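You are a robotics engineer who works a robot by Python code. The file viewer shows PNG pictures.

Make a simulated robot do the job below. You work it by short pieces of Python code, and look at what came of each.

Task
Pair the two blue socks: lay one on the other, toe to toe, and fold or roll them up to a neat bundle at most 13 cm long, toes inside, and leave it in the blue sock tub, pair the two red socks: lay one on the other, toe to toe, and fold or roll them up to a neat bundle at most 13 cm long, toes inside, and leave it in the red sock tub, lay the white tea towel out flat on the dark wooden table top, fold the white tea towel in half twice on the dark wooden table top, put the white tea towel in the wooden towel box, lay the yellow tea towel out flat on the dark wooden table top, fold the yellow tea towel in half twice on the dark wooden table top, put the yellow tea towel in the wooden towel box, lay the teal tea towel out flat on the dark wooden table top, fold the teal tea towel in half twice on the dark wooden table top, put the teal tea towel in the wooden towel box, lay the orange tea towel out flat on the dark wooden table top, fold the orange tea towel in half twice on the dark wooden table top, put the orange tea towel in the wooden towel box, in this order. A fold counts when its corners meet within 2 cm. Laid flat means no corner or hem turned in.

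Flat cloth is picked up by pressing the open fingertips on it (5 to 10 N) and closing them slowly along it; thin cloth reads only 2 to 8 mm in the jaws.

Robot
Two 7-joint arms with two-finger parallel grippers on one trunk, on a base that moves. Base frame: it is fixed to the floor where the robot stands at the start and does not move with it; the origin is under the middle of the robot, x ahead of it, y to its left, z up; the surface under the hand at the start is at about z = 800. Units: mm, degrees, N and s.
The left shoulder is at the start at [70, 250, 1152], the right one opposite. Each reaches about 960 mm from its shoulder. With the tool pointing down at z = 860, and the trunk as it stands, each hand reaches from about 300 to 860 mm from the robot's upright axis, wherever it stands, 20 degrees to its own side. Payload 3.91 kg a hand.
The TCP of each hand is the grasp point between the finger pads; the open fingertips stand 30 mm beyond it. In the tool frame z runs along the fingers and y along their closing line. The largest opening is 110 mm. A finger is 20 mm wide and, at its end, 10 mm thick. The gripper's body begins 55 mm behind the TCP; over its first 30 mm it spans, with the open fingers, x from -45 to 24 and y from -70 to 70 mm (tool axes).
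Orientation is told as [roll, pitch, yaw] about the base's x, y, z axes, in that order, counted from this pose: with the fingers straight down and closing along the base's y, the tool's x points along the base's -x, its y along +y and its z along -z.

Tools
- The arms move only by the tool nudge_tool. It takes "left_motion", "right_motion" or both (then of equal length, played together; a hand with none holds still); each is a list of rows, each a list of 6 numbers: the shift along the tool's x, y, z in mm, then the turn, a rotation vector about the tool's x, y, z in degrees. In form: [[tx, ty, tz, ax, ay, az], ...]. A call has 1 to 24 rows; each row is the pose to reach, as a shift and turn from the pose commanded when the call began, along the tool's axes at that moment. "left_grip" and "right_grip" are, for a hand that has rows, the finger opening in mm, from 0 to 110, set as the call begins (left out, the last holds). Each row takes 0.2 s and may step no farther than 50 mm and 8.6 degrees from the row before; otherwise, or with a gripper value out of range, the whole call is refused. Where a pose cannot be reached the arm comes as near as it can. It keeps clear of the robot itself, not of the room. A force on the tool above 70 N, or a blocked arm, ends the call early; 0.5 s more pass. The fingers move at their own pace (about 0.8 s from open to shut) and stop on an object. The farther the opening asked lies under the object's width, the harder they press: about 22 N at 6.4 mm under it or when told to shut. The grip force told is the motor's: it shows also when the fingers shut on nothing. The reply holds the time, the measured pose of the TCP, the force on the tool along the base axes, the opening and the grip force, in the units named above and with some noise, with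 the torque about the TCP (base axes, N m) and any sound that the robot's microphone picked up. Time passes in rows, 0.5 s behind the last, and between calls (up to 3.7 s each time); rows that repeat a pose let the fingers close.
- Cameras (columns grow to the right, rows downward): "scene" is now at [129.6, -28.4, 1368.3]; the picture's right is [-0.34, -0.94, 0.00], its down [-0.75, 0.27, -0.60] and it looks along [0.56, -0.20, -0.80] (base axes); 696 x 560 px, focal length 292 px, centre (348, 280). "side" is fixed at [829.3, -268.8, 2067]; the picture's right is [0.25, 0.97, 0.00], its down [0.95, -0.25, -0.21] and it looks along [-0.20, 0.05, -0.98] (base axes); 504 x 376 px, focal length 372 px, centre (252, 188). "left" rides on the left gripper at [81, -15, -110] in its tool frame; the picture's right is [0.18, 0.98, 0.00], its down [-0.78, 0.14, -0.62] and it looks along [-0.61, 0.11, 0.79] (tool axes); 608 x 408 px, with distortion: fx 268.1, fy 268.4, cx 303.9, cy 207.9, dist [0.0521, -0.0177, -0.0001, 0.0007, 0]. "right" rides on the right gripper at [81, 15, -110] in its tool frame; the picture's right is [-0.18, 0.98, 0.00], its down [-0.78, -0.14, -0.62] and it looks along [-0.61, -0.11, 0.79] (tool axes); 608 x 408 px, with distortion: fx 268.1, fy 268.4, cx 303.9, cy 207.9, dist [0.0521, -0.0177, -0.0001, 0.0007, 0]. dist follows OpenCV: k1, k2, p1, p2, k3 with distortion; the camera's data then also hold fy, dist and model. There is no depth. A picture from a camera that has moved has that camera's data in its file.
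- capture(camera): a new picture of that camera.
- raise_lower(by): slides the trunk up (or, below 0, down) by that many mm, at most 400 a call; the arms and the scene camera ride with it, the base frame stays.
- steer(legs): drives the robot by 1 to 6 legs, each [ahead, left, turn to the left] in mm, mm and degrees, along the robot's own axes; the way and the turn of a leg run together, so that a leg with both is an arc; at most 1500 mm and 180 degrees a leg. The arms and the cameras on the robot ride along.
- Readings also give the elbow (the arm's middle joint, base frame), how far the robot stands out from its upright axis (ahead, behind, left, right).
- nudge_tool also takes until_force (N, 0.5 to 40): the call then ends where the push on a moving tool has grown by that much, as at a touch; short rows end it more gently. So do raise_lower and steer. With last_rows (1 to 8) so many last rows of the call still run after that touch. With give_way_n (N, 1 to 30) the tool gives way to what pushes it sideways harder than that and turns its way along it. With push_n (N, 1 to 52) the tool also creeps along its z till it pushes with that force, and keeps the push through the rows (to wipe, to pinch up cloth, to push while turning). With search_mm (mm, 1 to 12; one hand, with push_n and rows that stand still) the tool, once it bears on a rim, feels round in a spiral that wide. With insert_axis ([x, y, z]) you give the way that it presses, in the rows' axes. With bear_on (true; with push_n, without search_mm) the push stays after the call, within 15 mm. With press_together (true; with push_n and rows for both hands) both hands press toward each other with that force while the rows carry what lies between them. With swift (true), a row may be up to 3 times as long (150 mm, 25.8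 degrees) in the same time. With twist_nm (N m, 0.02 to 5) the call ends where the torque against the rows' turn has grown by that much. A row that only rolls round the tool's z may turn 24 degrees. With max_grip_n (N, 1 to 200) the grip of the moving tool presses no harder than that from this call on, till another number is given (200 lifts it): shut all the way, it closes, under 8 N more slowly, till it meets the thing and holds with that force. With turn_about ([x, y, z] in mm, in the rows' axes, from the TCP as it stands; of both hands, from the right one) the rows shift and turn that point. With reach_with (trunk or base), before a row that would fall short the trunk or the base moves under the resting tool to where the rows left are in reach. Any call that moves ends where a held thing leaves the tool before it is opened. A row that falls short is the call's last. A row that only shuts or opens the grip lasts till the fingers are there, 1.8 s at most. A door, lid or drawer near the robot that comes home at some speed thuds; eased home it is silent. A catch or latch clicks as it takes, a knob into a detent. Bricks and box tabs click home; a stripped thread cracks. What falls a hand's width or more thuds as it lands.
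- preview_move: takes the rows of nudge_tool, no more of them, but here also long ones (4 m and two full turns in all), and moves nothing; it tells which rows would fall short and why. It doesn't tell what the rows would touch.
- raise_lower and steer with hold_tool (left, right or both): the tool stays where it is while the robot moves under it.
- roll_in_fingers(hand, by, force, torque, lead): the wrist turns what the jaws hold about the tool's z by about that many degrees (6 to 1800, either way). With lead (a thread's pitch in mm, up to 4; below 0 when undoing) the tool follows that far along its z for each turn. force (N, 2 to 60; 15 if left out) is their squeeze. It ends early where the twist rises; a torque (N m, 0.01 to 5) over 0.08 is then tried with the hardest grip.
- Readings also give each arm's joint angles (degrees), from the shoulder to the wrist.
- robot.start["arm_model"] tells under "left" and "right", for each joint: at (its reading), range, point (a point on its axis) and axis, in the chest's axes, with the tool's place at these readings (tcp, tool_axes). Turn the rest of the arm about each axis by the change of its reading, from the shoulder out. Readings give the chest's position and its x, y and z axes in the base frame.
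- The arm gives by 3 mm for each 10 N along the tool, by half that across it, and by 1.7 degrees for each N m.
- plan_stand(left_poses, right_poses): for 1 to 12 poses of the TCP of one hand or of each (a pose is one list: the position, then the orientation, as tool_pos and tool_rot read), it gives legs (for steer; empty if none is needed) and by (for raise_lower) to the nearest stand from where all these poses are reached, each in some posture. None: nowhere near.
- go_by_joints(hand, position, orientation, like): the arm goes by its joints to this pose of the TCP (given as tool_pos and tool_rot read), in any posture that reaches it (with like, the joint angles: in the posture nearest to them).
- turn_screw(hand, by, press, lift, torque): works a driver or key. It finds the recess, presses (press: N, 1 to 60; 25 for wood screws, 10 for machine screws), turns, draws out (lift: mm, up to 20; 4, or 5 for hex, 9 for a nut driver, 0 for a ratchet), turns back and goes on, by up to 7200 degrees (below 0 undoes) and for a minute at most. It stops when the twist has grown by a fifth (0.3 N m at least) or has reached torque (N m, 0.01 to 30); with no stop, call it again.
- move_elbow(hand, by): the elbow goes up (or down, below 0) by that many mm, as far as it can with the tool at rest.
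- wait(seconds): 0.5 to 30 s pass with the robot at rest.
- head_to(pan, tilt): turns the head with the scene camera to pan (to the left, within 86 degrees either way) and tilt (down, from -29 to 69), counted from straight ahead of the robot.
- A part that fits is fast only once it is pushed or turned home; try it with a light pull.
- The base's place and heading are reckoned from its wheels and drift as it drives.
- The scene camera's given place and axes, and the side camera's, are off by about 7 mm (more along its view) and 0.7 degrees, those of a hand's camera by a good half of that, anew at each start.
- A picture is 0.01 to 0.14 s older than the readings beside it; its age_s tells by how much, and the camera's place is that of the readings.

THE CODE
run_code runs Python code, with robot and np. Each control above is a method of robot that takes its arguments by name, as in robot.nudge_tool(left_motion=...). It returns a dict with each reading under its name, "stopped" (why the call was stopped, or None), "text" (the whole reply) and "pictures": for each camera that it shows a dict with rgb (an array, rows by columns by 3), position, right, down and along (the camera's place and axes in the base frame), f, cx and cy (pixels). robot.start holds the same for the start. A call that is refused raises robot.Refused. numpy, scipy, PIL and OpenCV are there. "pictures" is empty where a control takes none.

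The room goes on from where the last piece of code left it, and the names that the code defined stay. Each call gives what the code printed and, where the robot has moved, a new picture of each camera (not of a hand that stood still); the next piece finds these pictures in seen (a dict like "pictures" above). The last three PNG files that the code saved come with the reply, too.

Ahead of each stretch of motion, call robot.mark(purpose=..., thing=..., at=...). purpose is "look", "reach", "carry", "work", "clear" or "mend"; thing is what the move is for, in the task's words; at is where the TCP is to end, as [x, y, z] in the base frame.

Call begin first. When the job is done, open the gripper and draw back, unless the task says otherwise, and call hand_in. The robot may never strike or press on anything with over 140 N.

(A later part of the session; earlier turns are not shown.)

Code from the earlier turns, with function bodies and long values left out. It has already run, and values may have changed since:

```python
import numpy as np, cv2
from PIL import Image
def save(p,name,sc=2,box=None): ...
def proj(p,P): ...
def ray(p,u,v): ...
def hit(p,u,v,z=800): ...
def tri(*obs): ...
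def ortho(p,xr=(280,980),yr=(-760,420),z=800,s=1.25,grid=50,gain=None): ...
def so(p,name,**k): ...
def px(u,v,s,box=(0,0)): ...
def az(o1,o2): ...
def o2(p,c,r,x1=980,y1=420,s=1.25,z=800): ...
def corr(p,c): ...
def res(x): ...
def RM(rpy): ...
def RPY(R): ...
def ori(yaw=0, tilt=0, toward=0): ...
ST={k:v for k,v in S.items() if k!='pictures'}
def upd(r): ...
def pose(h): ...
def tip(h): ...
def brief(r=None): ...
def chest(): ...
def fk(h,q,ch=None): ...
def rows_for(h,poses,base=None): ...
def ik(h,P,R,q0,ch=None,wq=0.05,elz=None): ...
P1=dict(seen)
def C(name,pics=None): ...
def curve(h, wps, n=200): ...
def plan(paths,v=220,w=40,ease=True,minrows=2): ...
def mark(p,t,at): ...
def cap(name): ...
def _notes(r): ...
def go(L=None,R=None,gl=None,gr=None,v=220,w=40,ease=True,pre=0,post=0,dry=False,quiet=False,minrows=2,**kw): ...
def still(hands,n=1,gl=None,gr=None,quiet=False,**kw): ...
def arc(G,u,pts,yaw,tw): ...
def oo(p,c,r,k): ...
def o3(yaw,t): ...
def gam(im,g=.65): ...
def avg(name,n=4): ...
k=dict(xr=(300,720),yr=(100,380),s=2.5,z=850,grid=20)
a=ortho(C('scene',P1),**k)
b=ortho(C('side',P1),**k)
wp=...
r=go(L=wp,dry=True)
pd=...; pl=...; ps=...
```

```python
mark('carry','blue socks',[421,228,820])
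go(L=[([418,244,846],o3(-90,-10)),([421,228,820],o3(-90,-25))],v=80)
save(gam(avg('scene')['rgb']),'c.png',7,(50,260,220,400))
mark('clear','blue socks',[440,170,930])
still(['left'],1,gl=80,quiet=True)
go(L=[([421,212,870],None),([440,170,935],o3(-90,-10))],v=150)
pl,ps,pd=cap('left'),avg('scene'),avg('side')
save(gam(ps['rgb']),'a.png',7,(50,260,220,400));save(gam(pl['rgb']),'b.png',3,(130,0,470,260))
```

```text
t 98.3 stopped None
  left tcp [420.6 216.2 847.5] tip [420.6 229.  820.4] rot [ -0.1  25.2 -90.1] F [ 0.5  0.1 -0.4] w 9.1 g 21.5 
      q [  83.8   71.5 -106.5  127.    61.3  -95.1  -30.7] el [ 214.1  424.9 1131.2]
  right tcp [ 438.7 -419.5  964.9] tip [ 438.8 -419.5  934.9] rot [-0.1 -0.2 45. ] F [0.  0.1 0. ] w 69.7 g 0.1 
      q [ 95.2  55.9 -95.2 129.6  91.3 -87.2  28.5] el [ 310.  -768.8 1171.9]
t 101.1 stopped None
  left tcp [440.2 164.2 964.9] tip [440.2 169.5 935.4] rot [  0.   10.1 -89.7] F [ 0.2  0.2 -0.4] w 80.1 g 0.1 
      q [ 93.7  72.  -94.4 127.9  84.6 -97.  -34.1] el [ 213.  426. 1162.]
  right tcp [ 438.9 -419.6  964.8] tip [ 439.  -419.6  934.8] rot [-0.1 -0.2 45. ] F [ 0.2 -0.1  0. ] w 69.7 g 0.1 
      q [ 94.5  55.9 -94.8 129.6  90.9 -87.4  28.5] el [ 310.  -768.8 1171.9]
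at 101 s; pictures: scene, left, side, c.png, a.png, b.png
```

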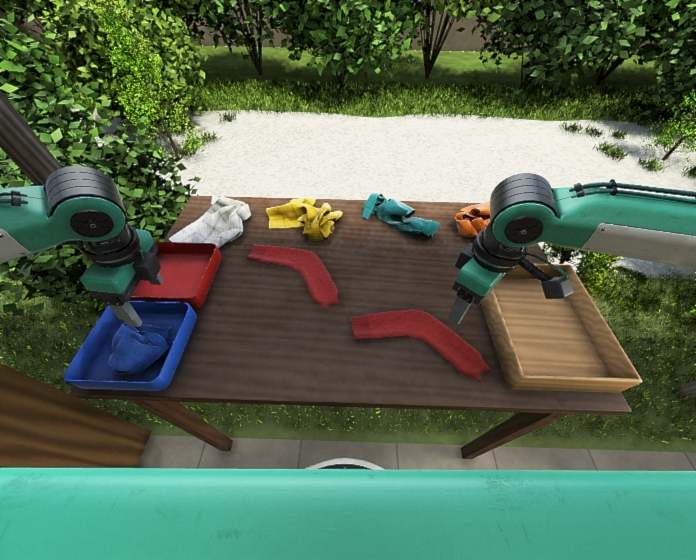

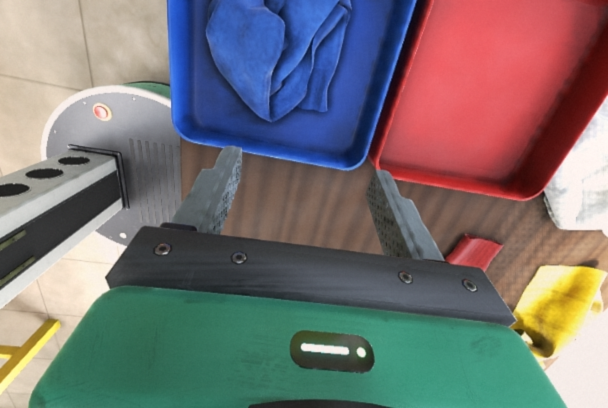

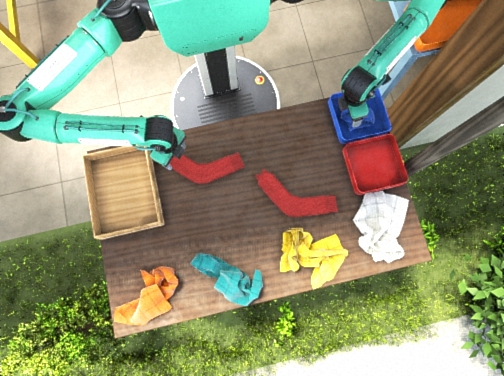

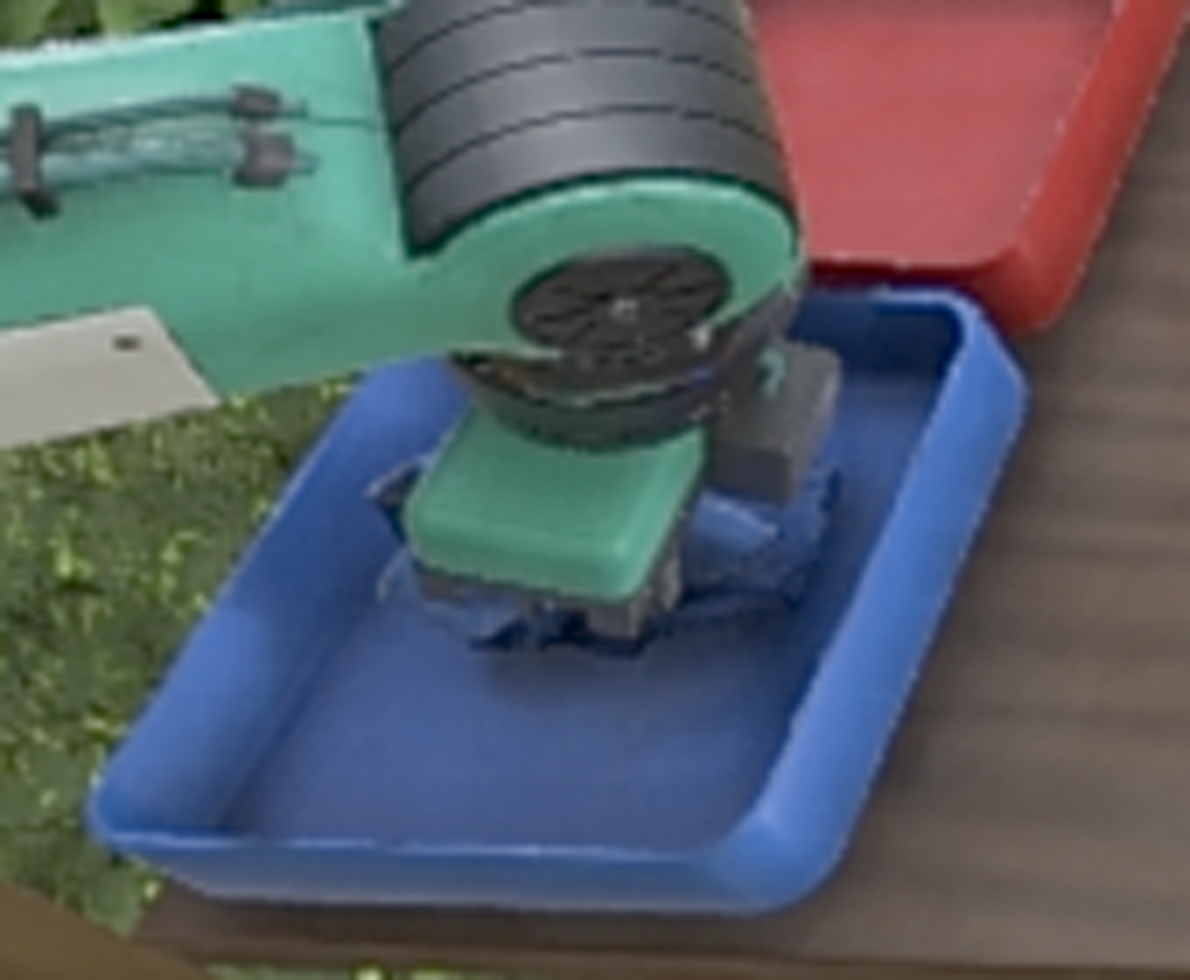

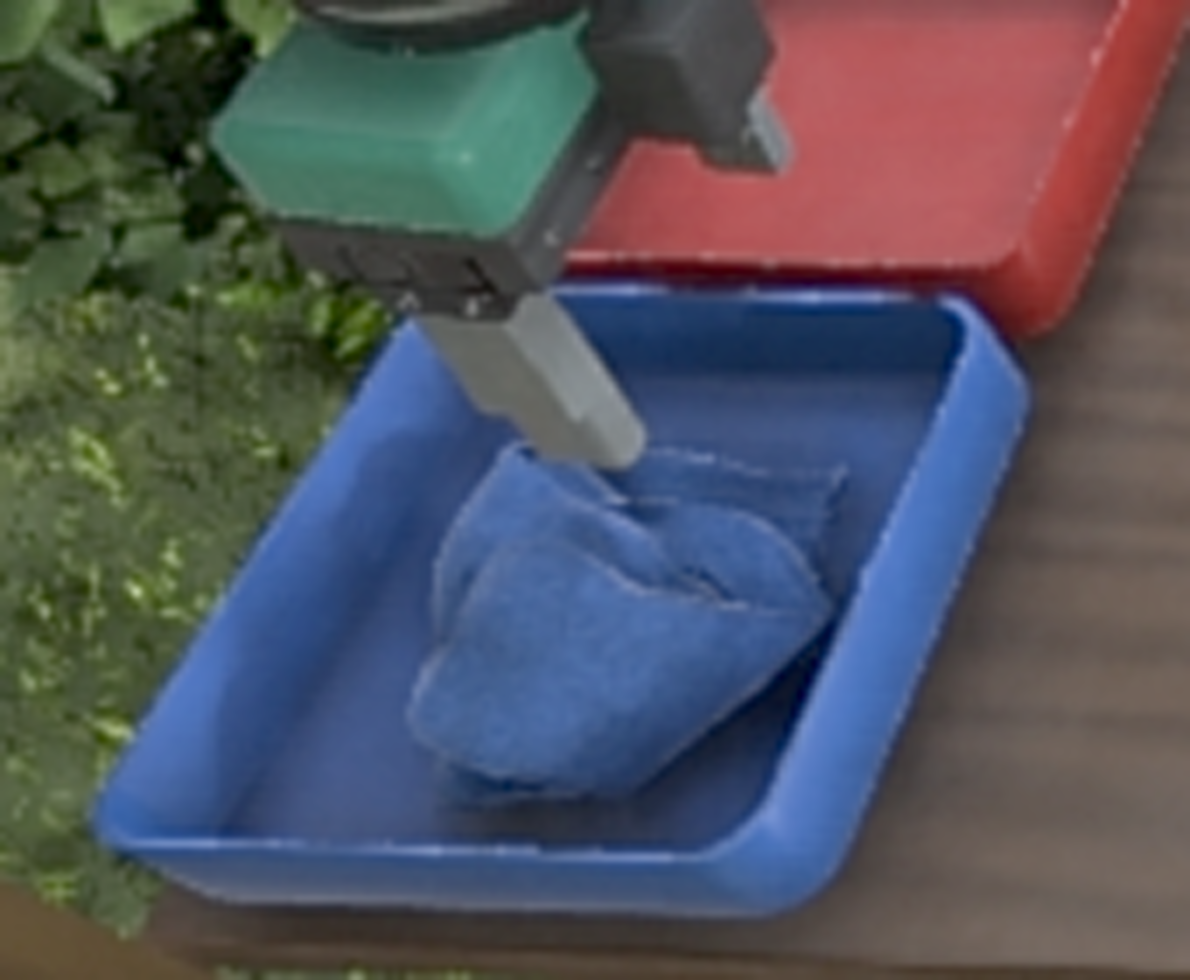

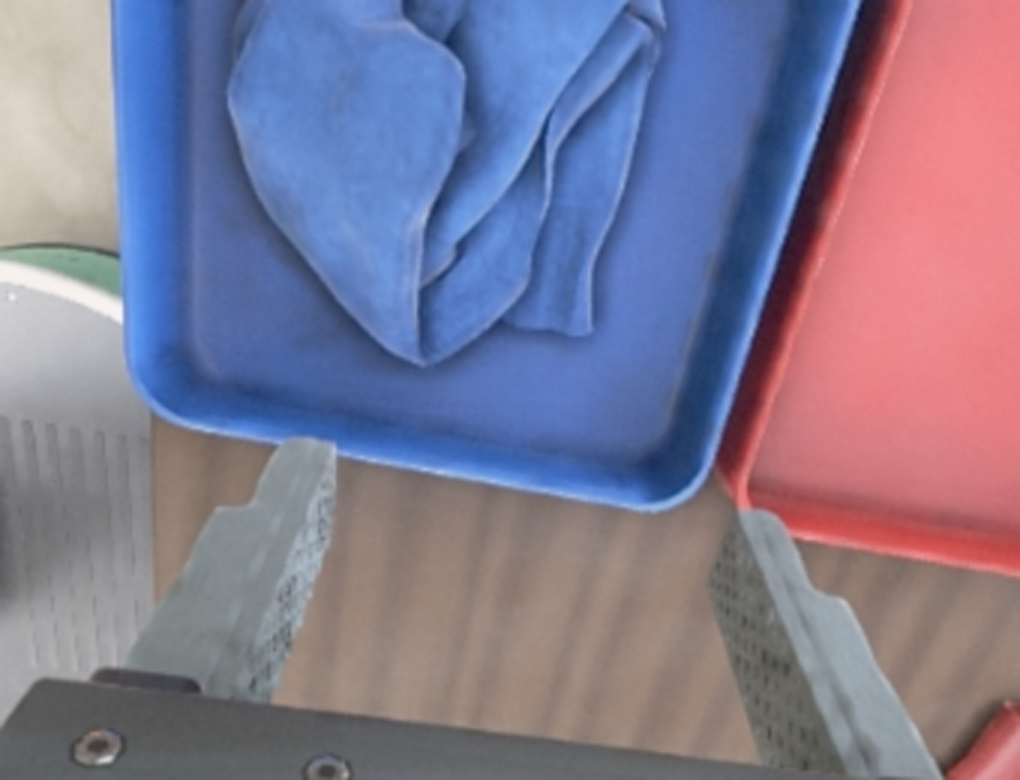

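```python
k=dict(xr=(330,510),yr=(135,315),s=4,z=815,grid=20)
pl=avg('left')
a=ortho(ps,gain=.6,**k);b=ortho(pl,gain=.7,**k);Image.fromarray(np.hstack([a,b])).save('a.png')
so(pd,'b.png',gain=.7,**k)
save(gam(pl['rgb']),'c.png',7,(195,0,365,135))
```

```text
at 101 s; pictures: a.png, b.png, c.png
```

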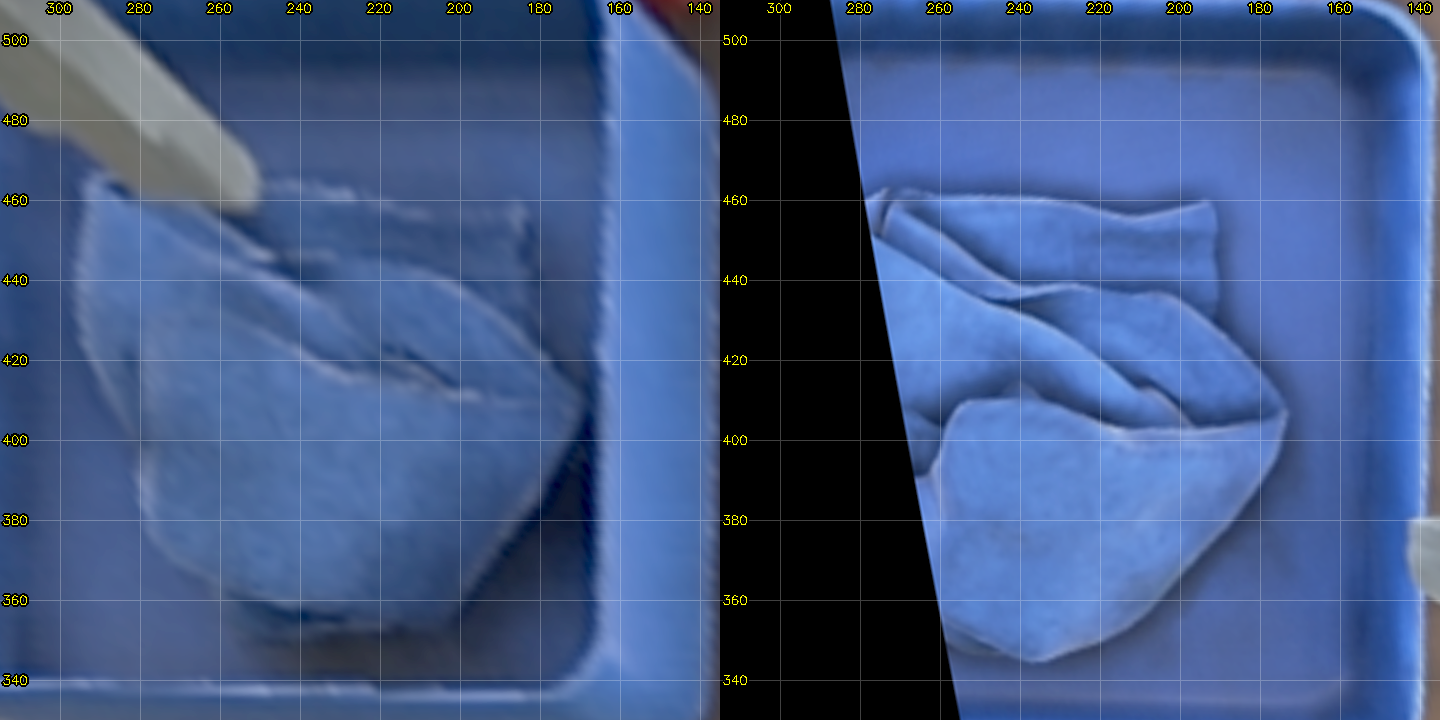

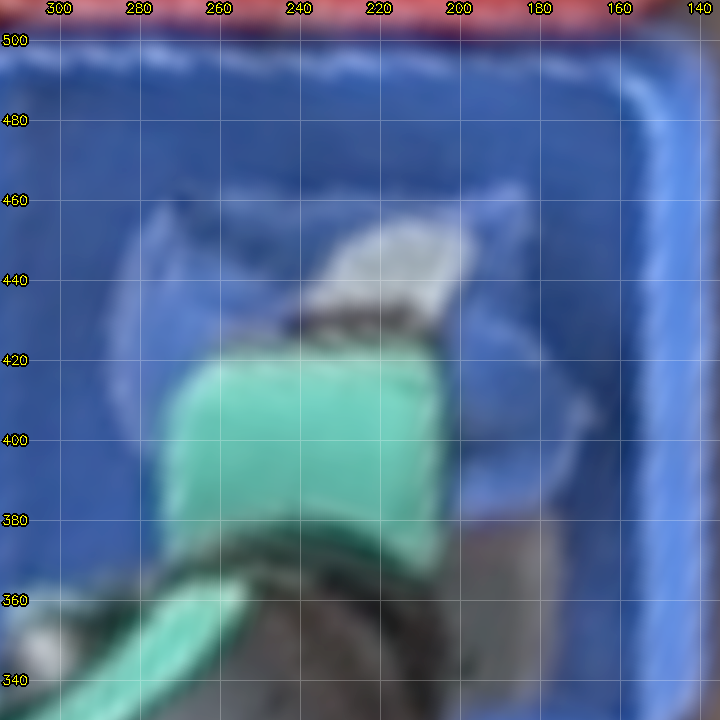

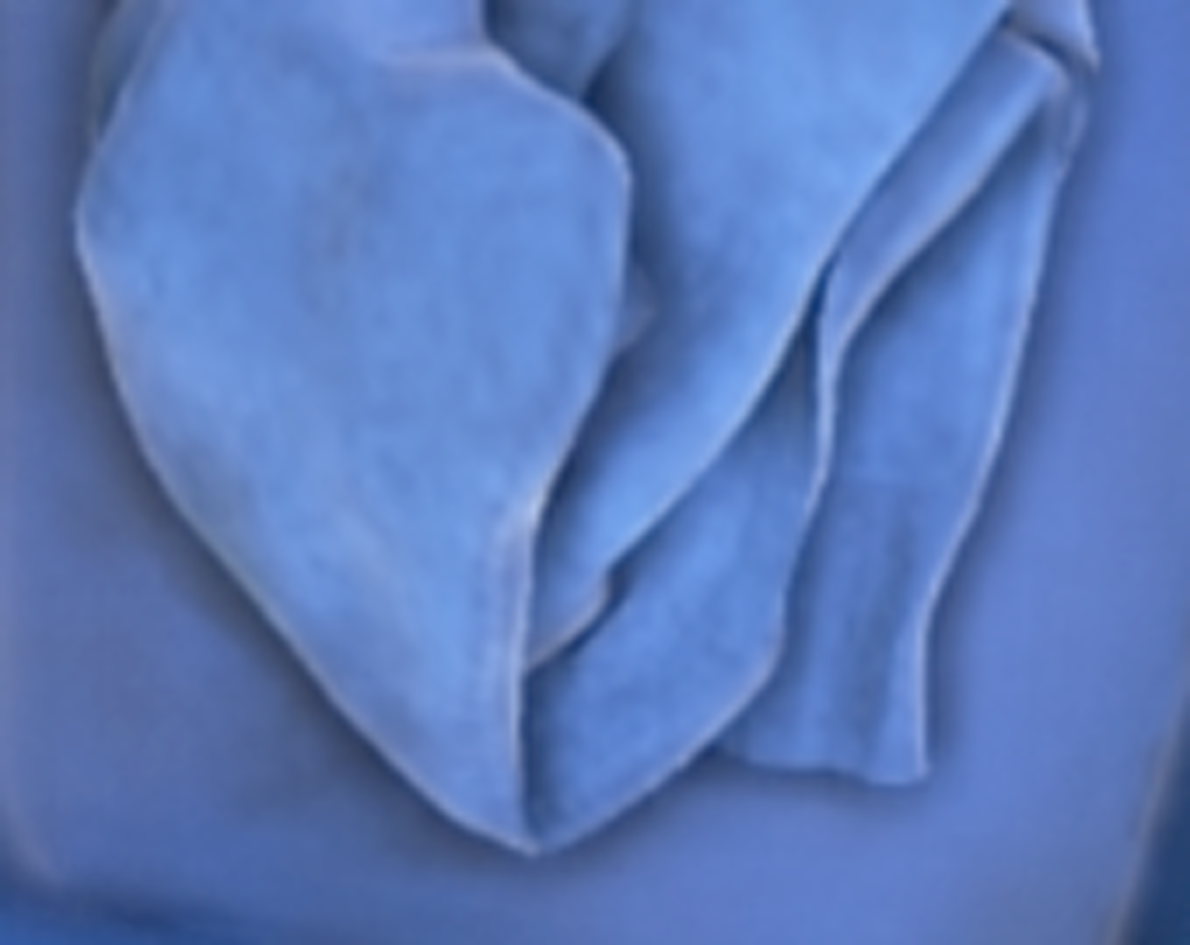

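```python
mark('mend','blue socks',[405,226,810])
go(L=[([412,215,905],o3(-90,-2)),([405,226,868],o3(-90,0))],gl=110,v=130,quiet=True)
pl=cap('left');k=dict(xr=(310,510),yr=(135,335),s=4,z=815,grid=20);so(pl,'a.png',gain=.7,**k);brief()
```

```text
t 103.1 stopped None
  left tcp [404.9 225.7 897.7] tip [405.1 225.6 867.7] rot [  0.3  -0.1 -90.2] F [0.  0.1 0. ] w 110.0 g 0.1 
      q [ 85.5  86.9 -96.8 127.2  82.7 -80.7 -49.3] el [ 111.9  450.  1149.1]
  right tcp [ 438.8 -419.3  965. ] tip [ 438.9 -419.3  935. ] rot [-0.1 -0.2 45. ] F [ 0.1 -0.1  0. ] w 69.7 g 0.0 
      q [ 94.5  55.9 -94.8 129.5  90.9 -87.3  28.4] el [ 310.  -768.8 1171.9]
at 103 s; pictures: scene, left, side, a.png
```

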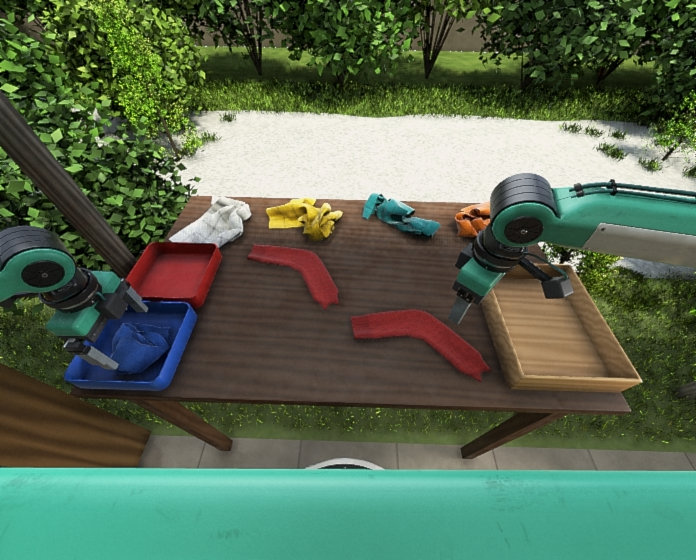

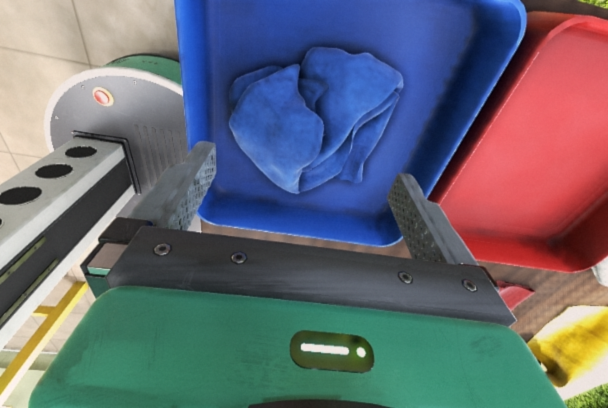

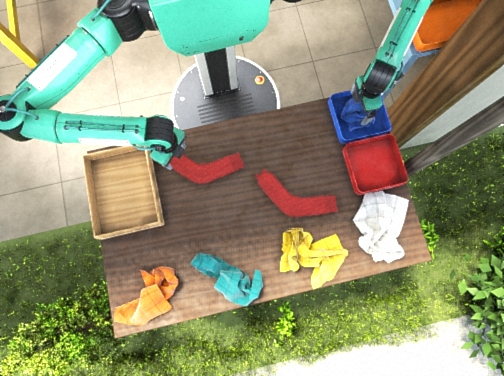

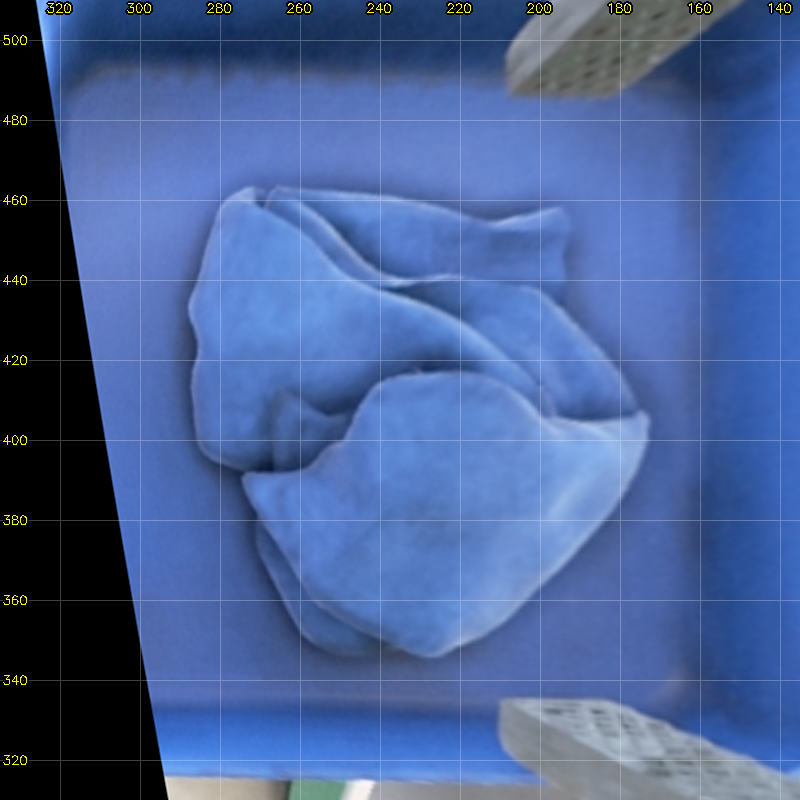

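```python
mark('mend','blue socks',[429,278,806])
go(L=[([426,270,858],o3(-90,8)),([429,279,822],o3(-90,10))],gl=74,v=110,quiet=True)
go(L=[([429,279,795],None)],v=40,ease=False,until_force=2.5,quiet=True);print(tip('left'))
still(['left'],1,gl=0,quiet=True);print(ST['left_gripper_width'])
mark('mend','blue socks',[470,0,1085])
go(L=[([427,262,900],o3(-90,-5)),([425,235,1020],o3(-90,-20)),([440,150,1085],o3(-90,-25)),([470,0,1085],o3(-90,-25))],v=180)
pl,ps,pd=cap('left'),avg('scene'),avg('side')
save(gam(ps['rgb']),'a.png',5,(120,150,350,400));save(gam(pd['rgb']),'b.png',8,(250,70,400,180))
```

```text
NOTE ["stopped in row 4 (left hand): the force on the tool changed by as much as was asked; the commanded pose now lies on the row's line, as far along as the tool got"]
[429.9 278.7 805.4]
8.8
t 111.7 stopped None
  left tcp [ 471.   -13.  1110.8] tip [ 470.9   -0.2 1083.7] rot [ -0.1  25.2 -90. ] F [ 0.6  0.1 -1. ] w 8.6 g 16.4 
      q [ 126.6   32.8 -111.3  116.2  110.9 -102.   -15.3] el [ 352.8  252.  1354.9]
  right tcp [ 438.9 -420.2  964.6] tip [ 439.  -420.2  934.6] rot [-0.1 -0.2 45. ] F [ 0.   0.  -0.2] w 69.7 g 0.1 
      q [ 94.3  56.  -94.5 129.6  90.9 -87.6  28.5] el [ 310.  -768.9 1170. ]
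at 113 s; pictures: scene, left, side, a.png, b.png
```

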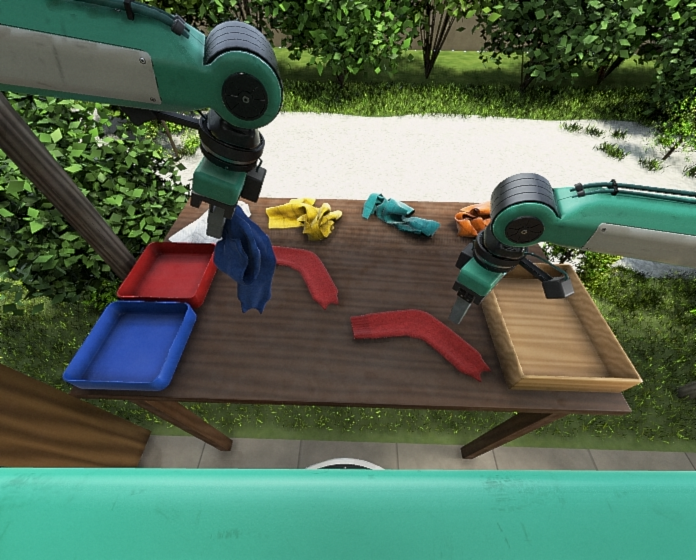

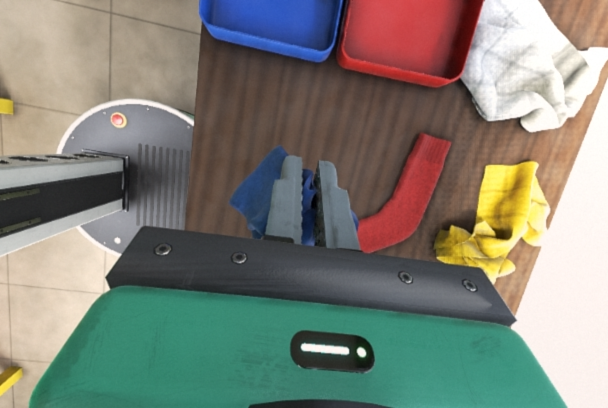

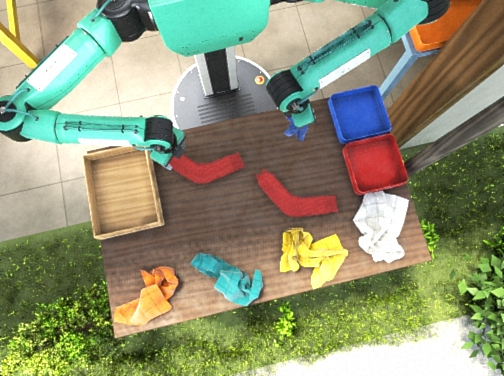

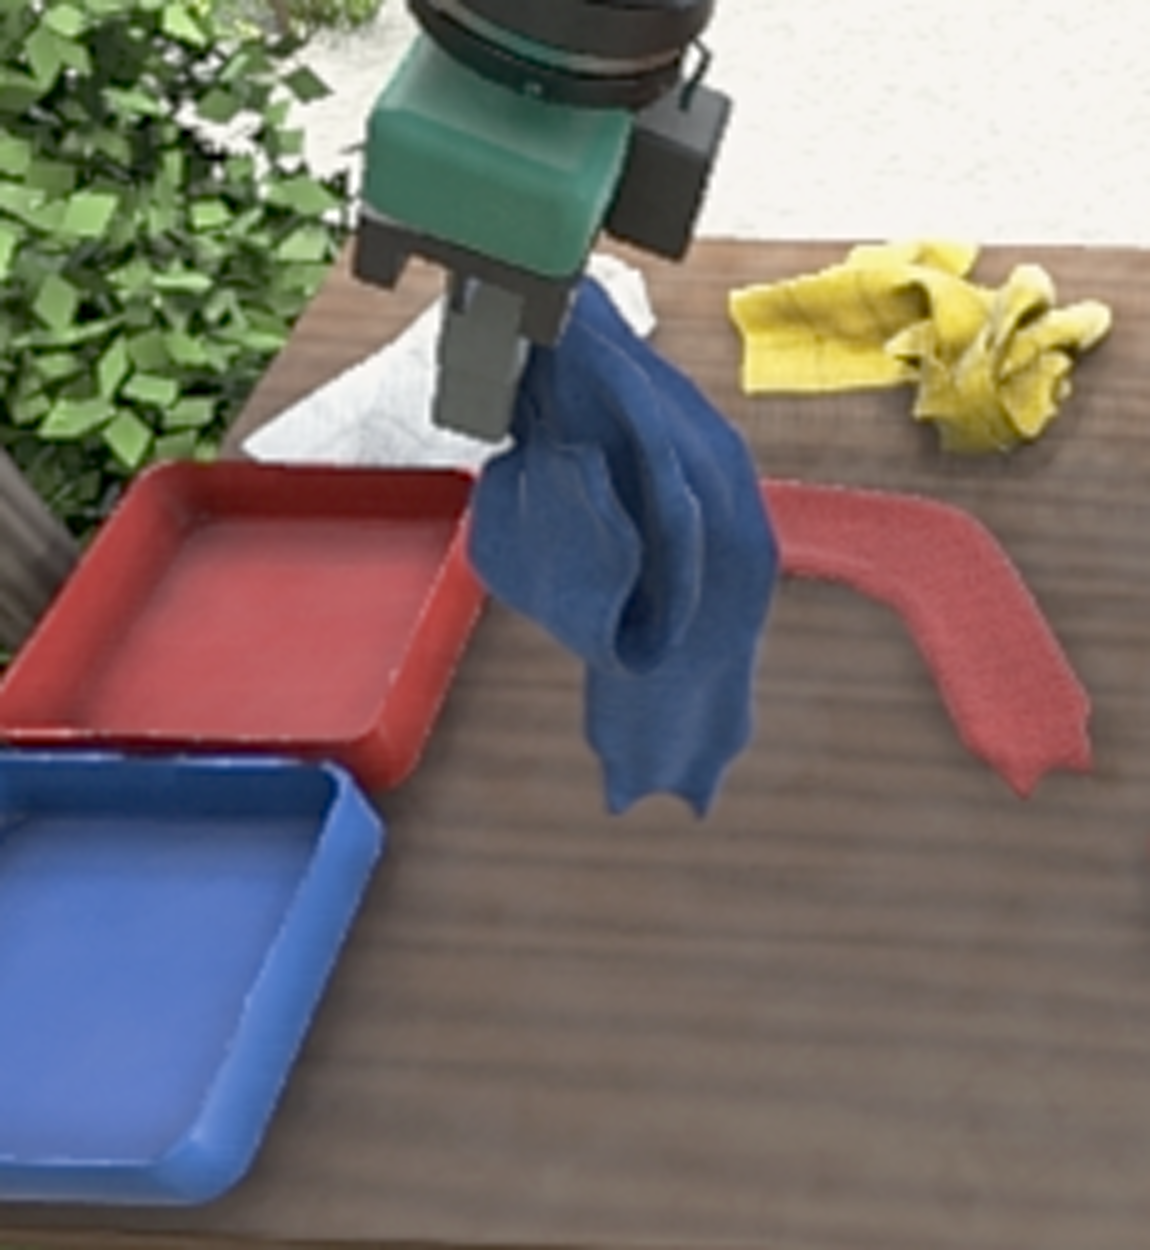

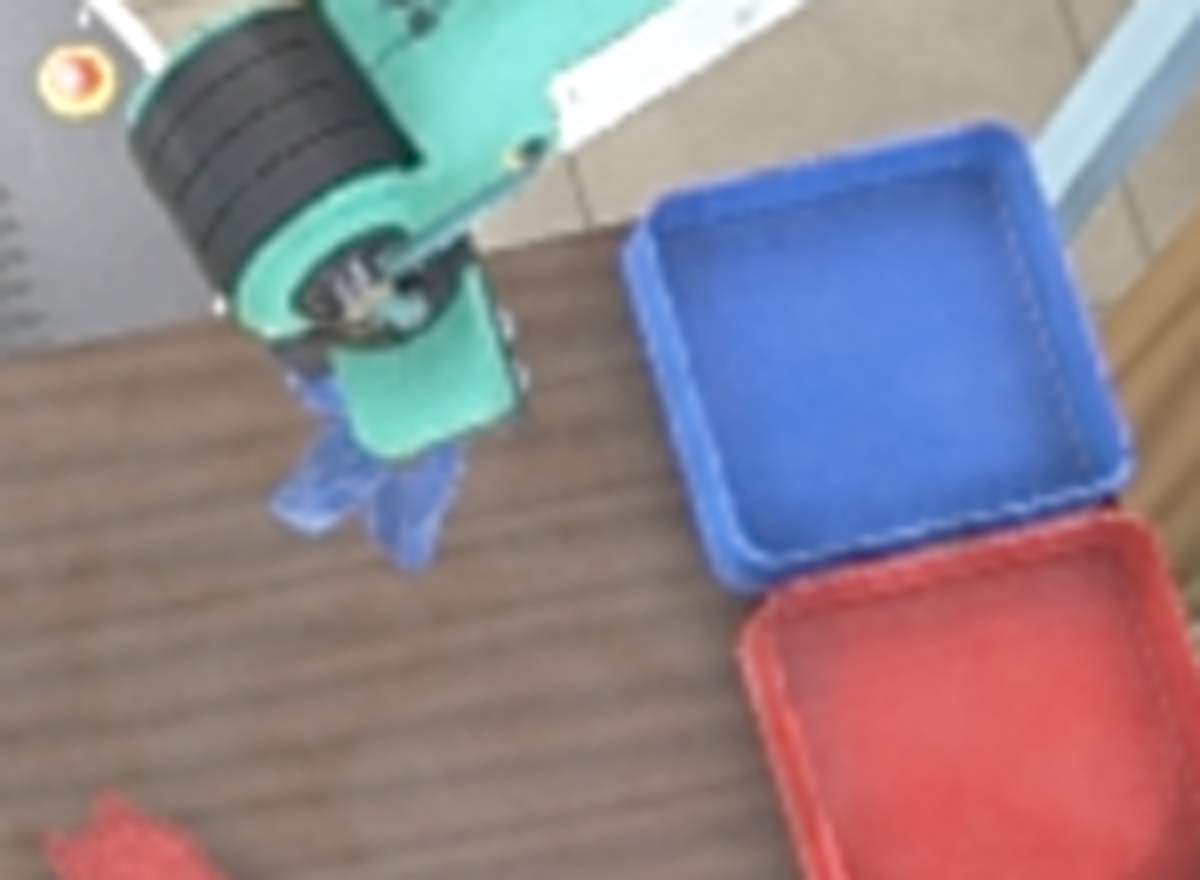

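```python
ps=avg('scene',8)
save(gam(ps['rgb'],.5),'a.png',10,(200,195,290,320));save(gam(avg('left')['rgb'],.55),'b.png',6,(215,130,400,265));save(gam(avg('right')['rgb']),'c.png',2)
```

```text
at 113 s; pictures: a.png, b.png, c.png
```

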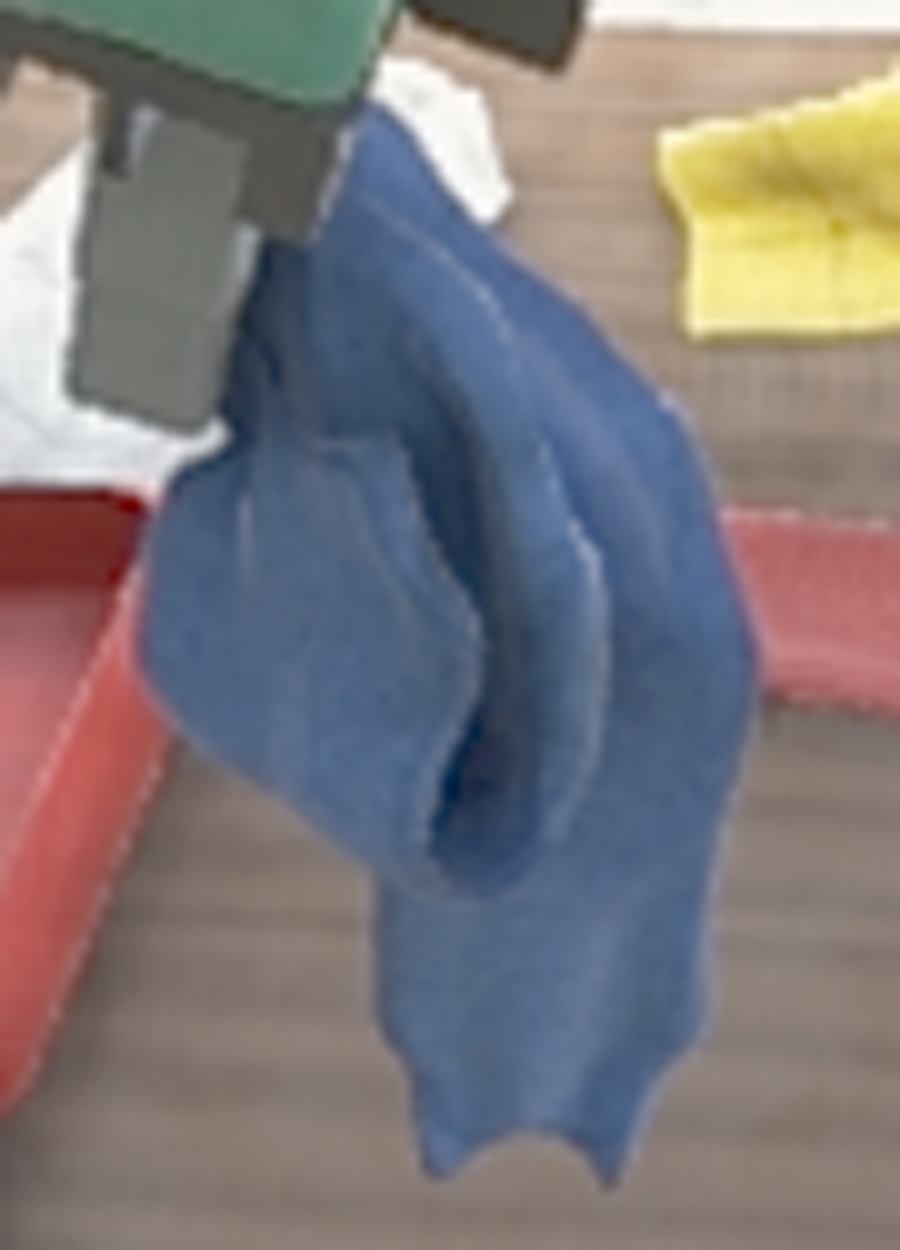

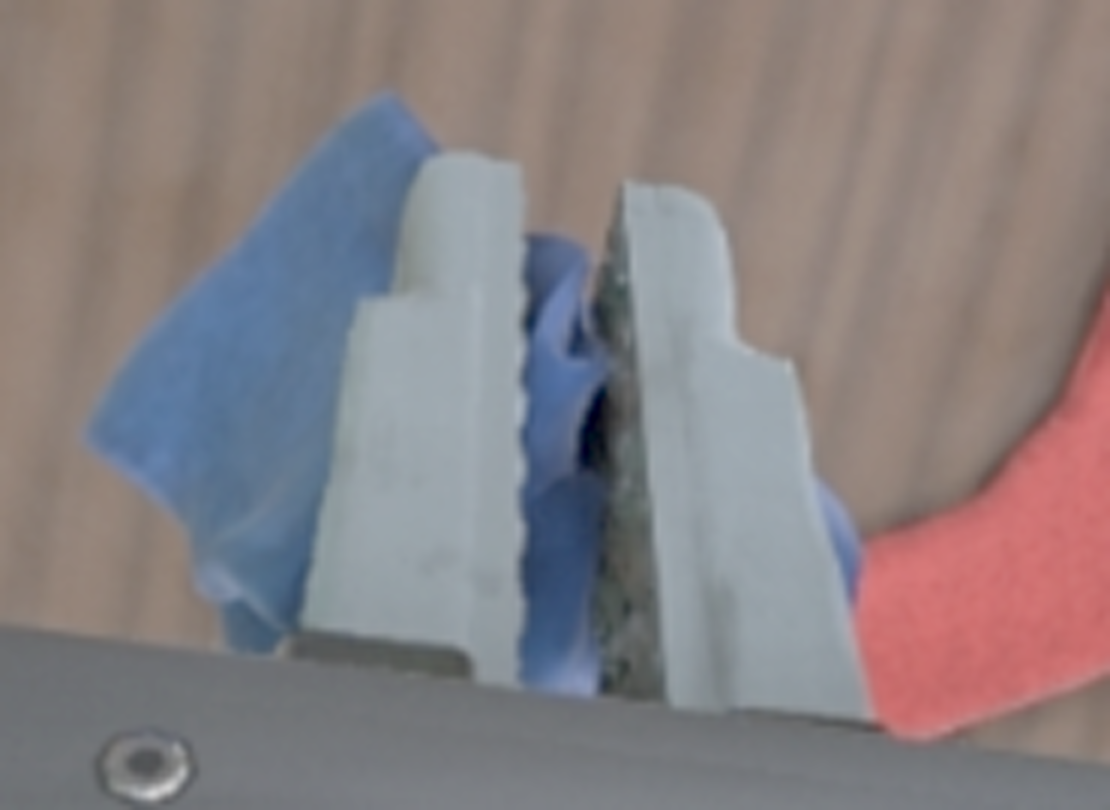

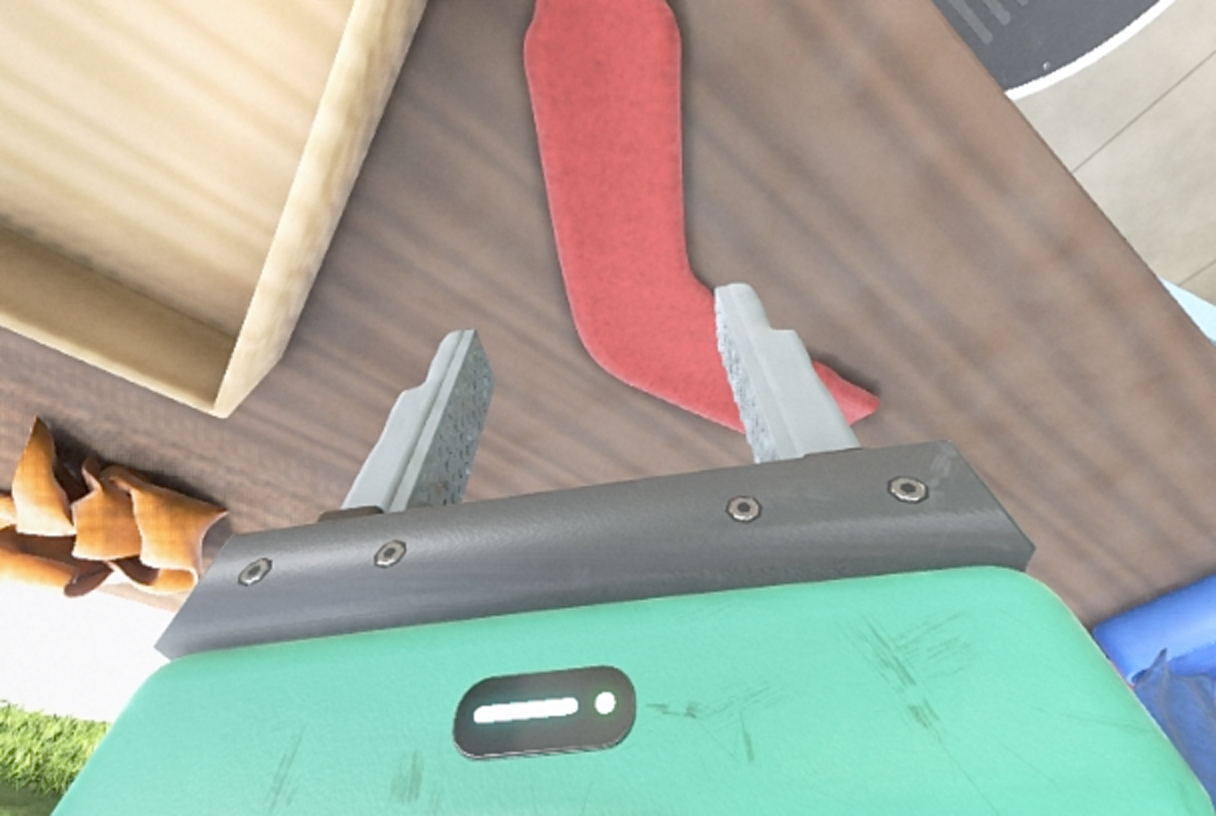

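```python
pr=cap('right');T,e=tri((ps,*px(435,1178,10,(200,195))),(pr,*px(1165,652,2)));print(T,e)
T2,e=tri((ps,*px(608,1188,10,(200,195))),(pr,*px(1165,652,2)));print(T2,e)
```

```text
[443.1  -0.4 897.2] [0.0052971307121372395, 0.00529713071219737]
[435.5 -38.  910. ] [2.2276407454602283, 2.2276407454603375]
at 113 s; pictures: none, as the robot has not moved
```

```python
mark('mend','blue socks',[565,10,822])
go(L=[([400,0,1030],o3(-90,-20)),([385,0,985],o3(-90,-18)),([445,2,925],o3(-75,-14)),([515,6,865],o3(-55,-8)),([565,10,822],o3(-40,0))],v=170,quiet=True)
save(gam(avg('scene')['rgb']),'c.png',6,(170,240,350,400))
still(['left'],1,gl=70,quiet=True)
mark('clear','blue socks',[520,90,950])
go(L=[([565,15,880],None),([520,110,960],o3(-70,5))],v=200)
k=dict(xr=(310,680),yr=(-160,140),s=3,z=810,grid=20)
so(avg('scene'),'a.png',gain=.65,**k);so(avg('side'),'b.png',gain=.7,**k)
```

```text
t 118.7 stopped None
  left tcp [517.9 112.5 989.5] tip [518.9 110.  959.6] rot [  0.1  -5.1 -69.6] F [ 0.   0.3 -0.1] w 69.7 g 0.0 
      q [ 114.    62.5 -115.   115.7   99.8  -77.3  -19.6] el [ 257.9  397.9 1228. ]
  right tcp [ 439.2 -419.8  964.6] tip [ 439.3 -419.8  934.6] rot [-0.1 -0.2 45. ] F [0.1 0.  0.1] w 69.7 g 0.0 
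      q [ 94.3  56.  -94.5 129.6  90.9 -87.6  28.5] el [ 309.8 -768.9 1170. ]
at 119 s; pictures: scene, left, side, c.png, a.png, b.png
```

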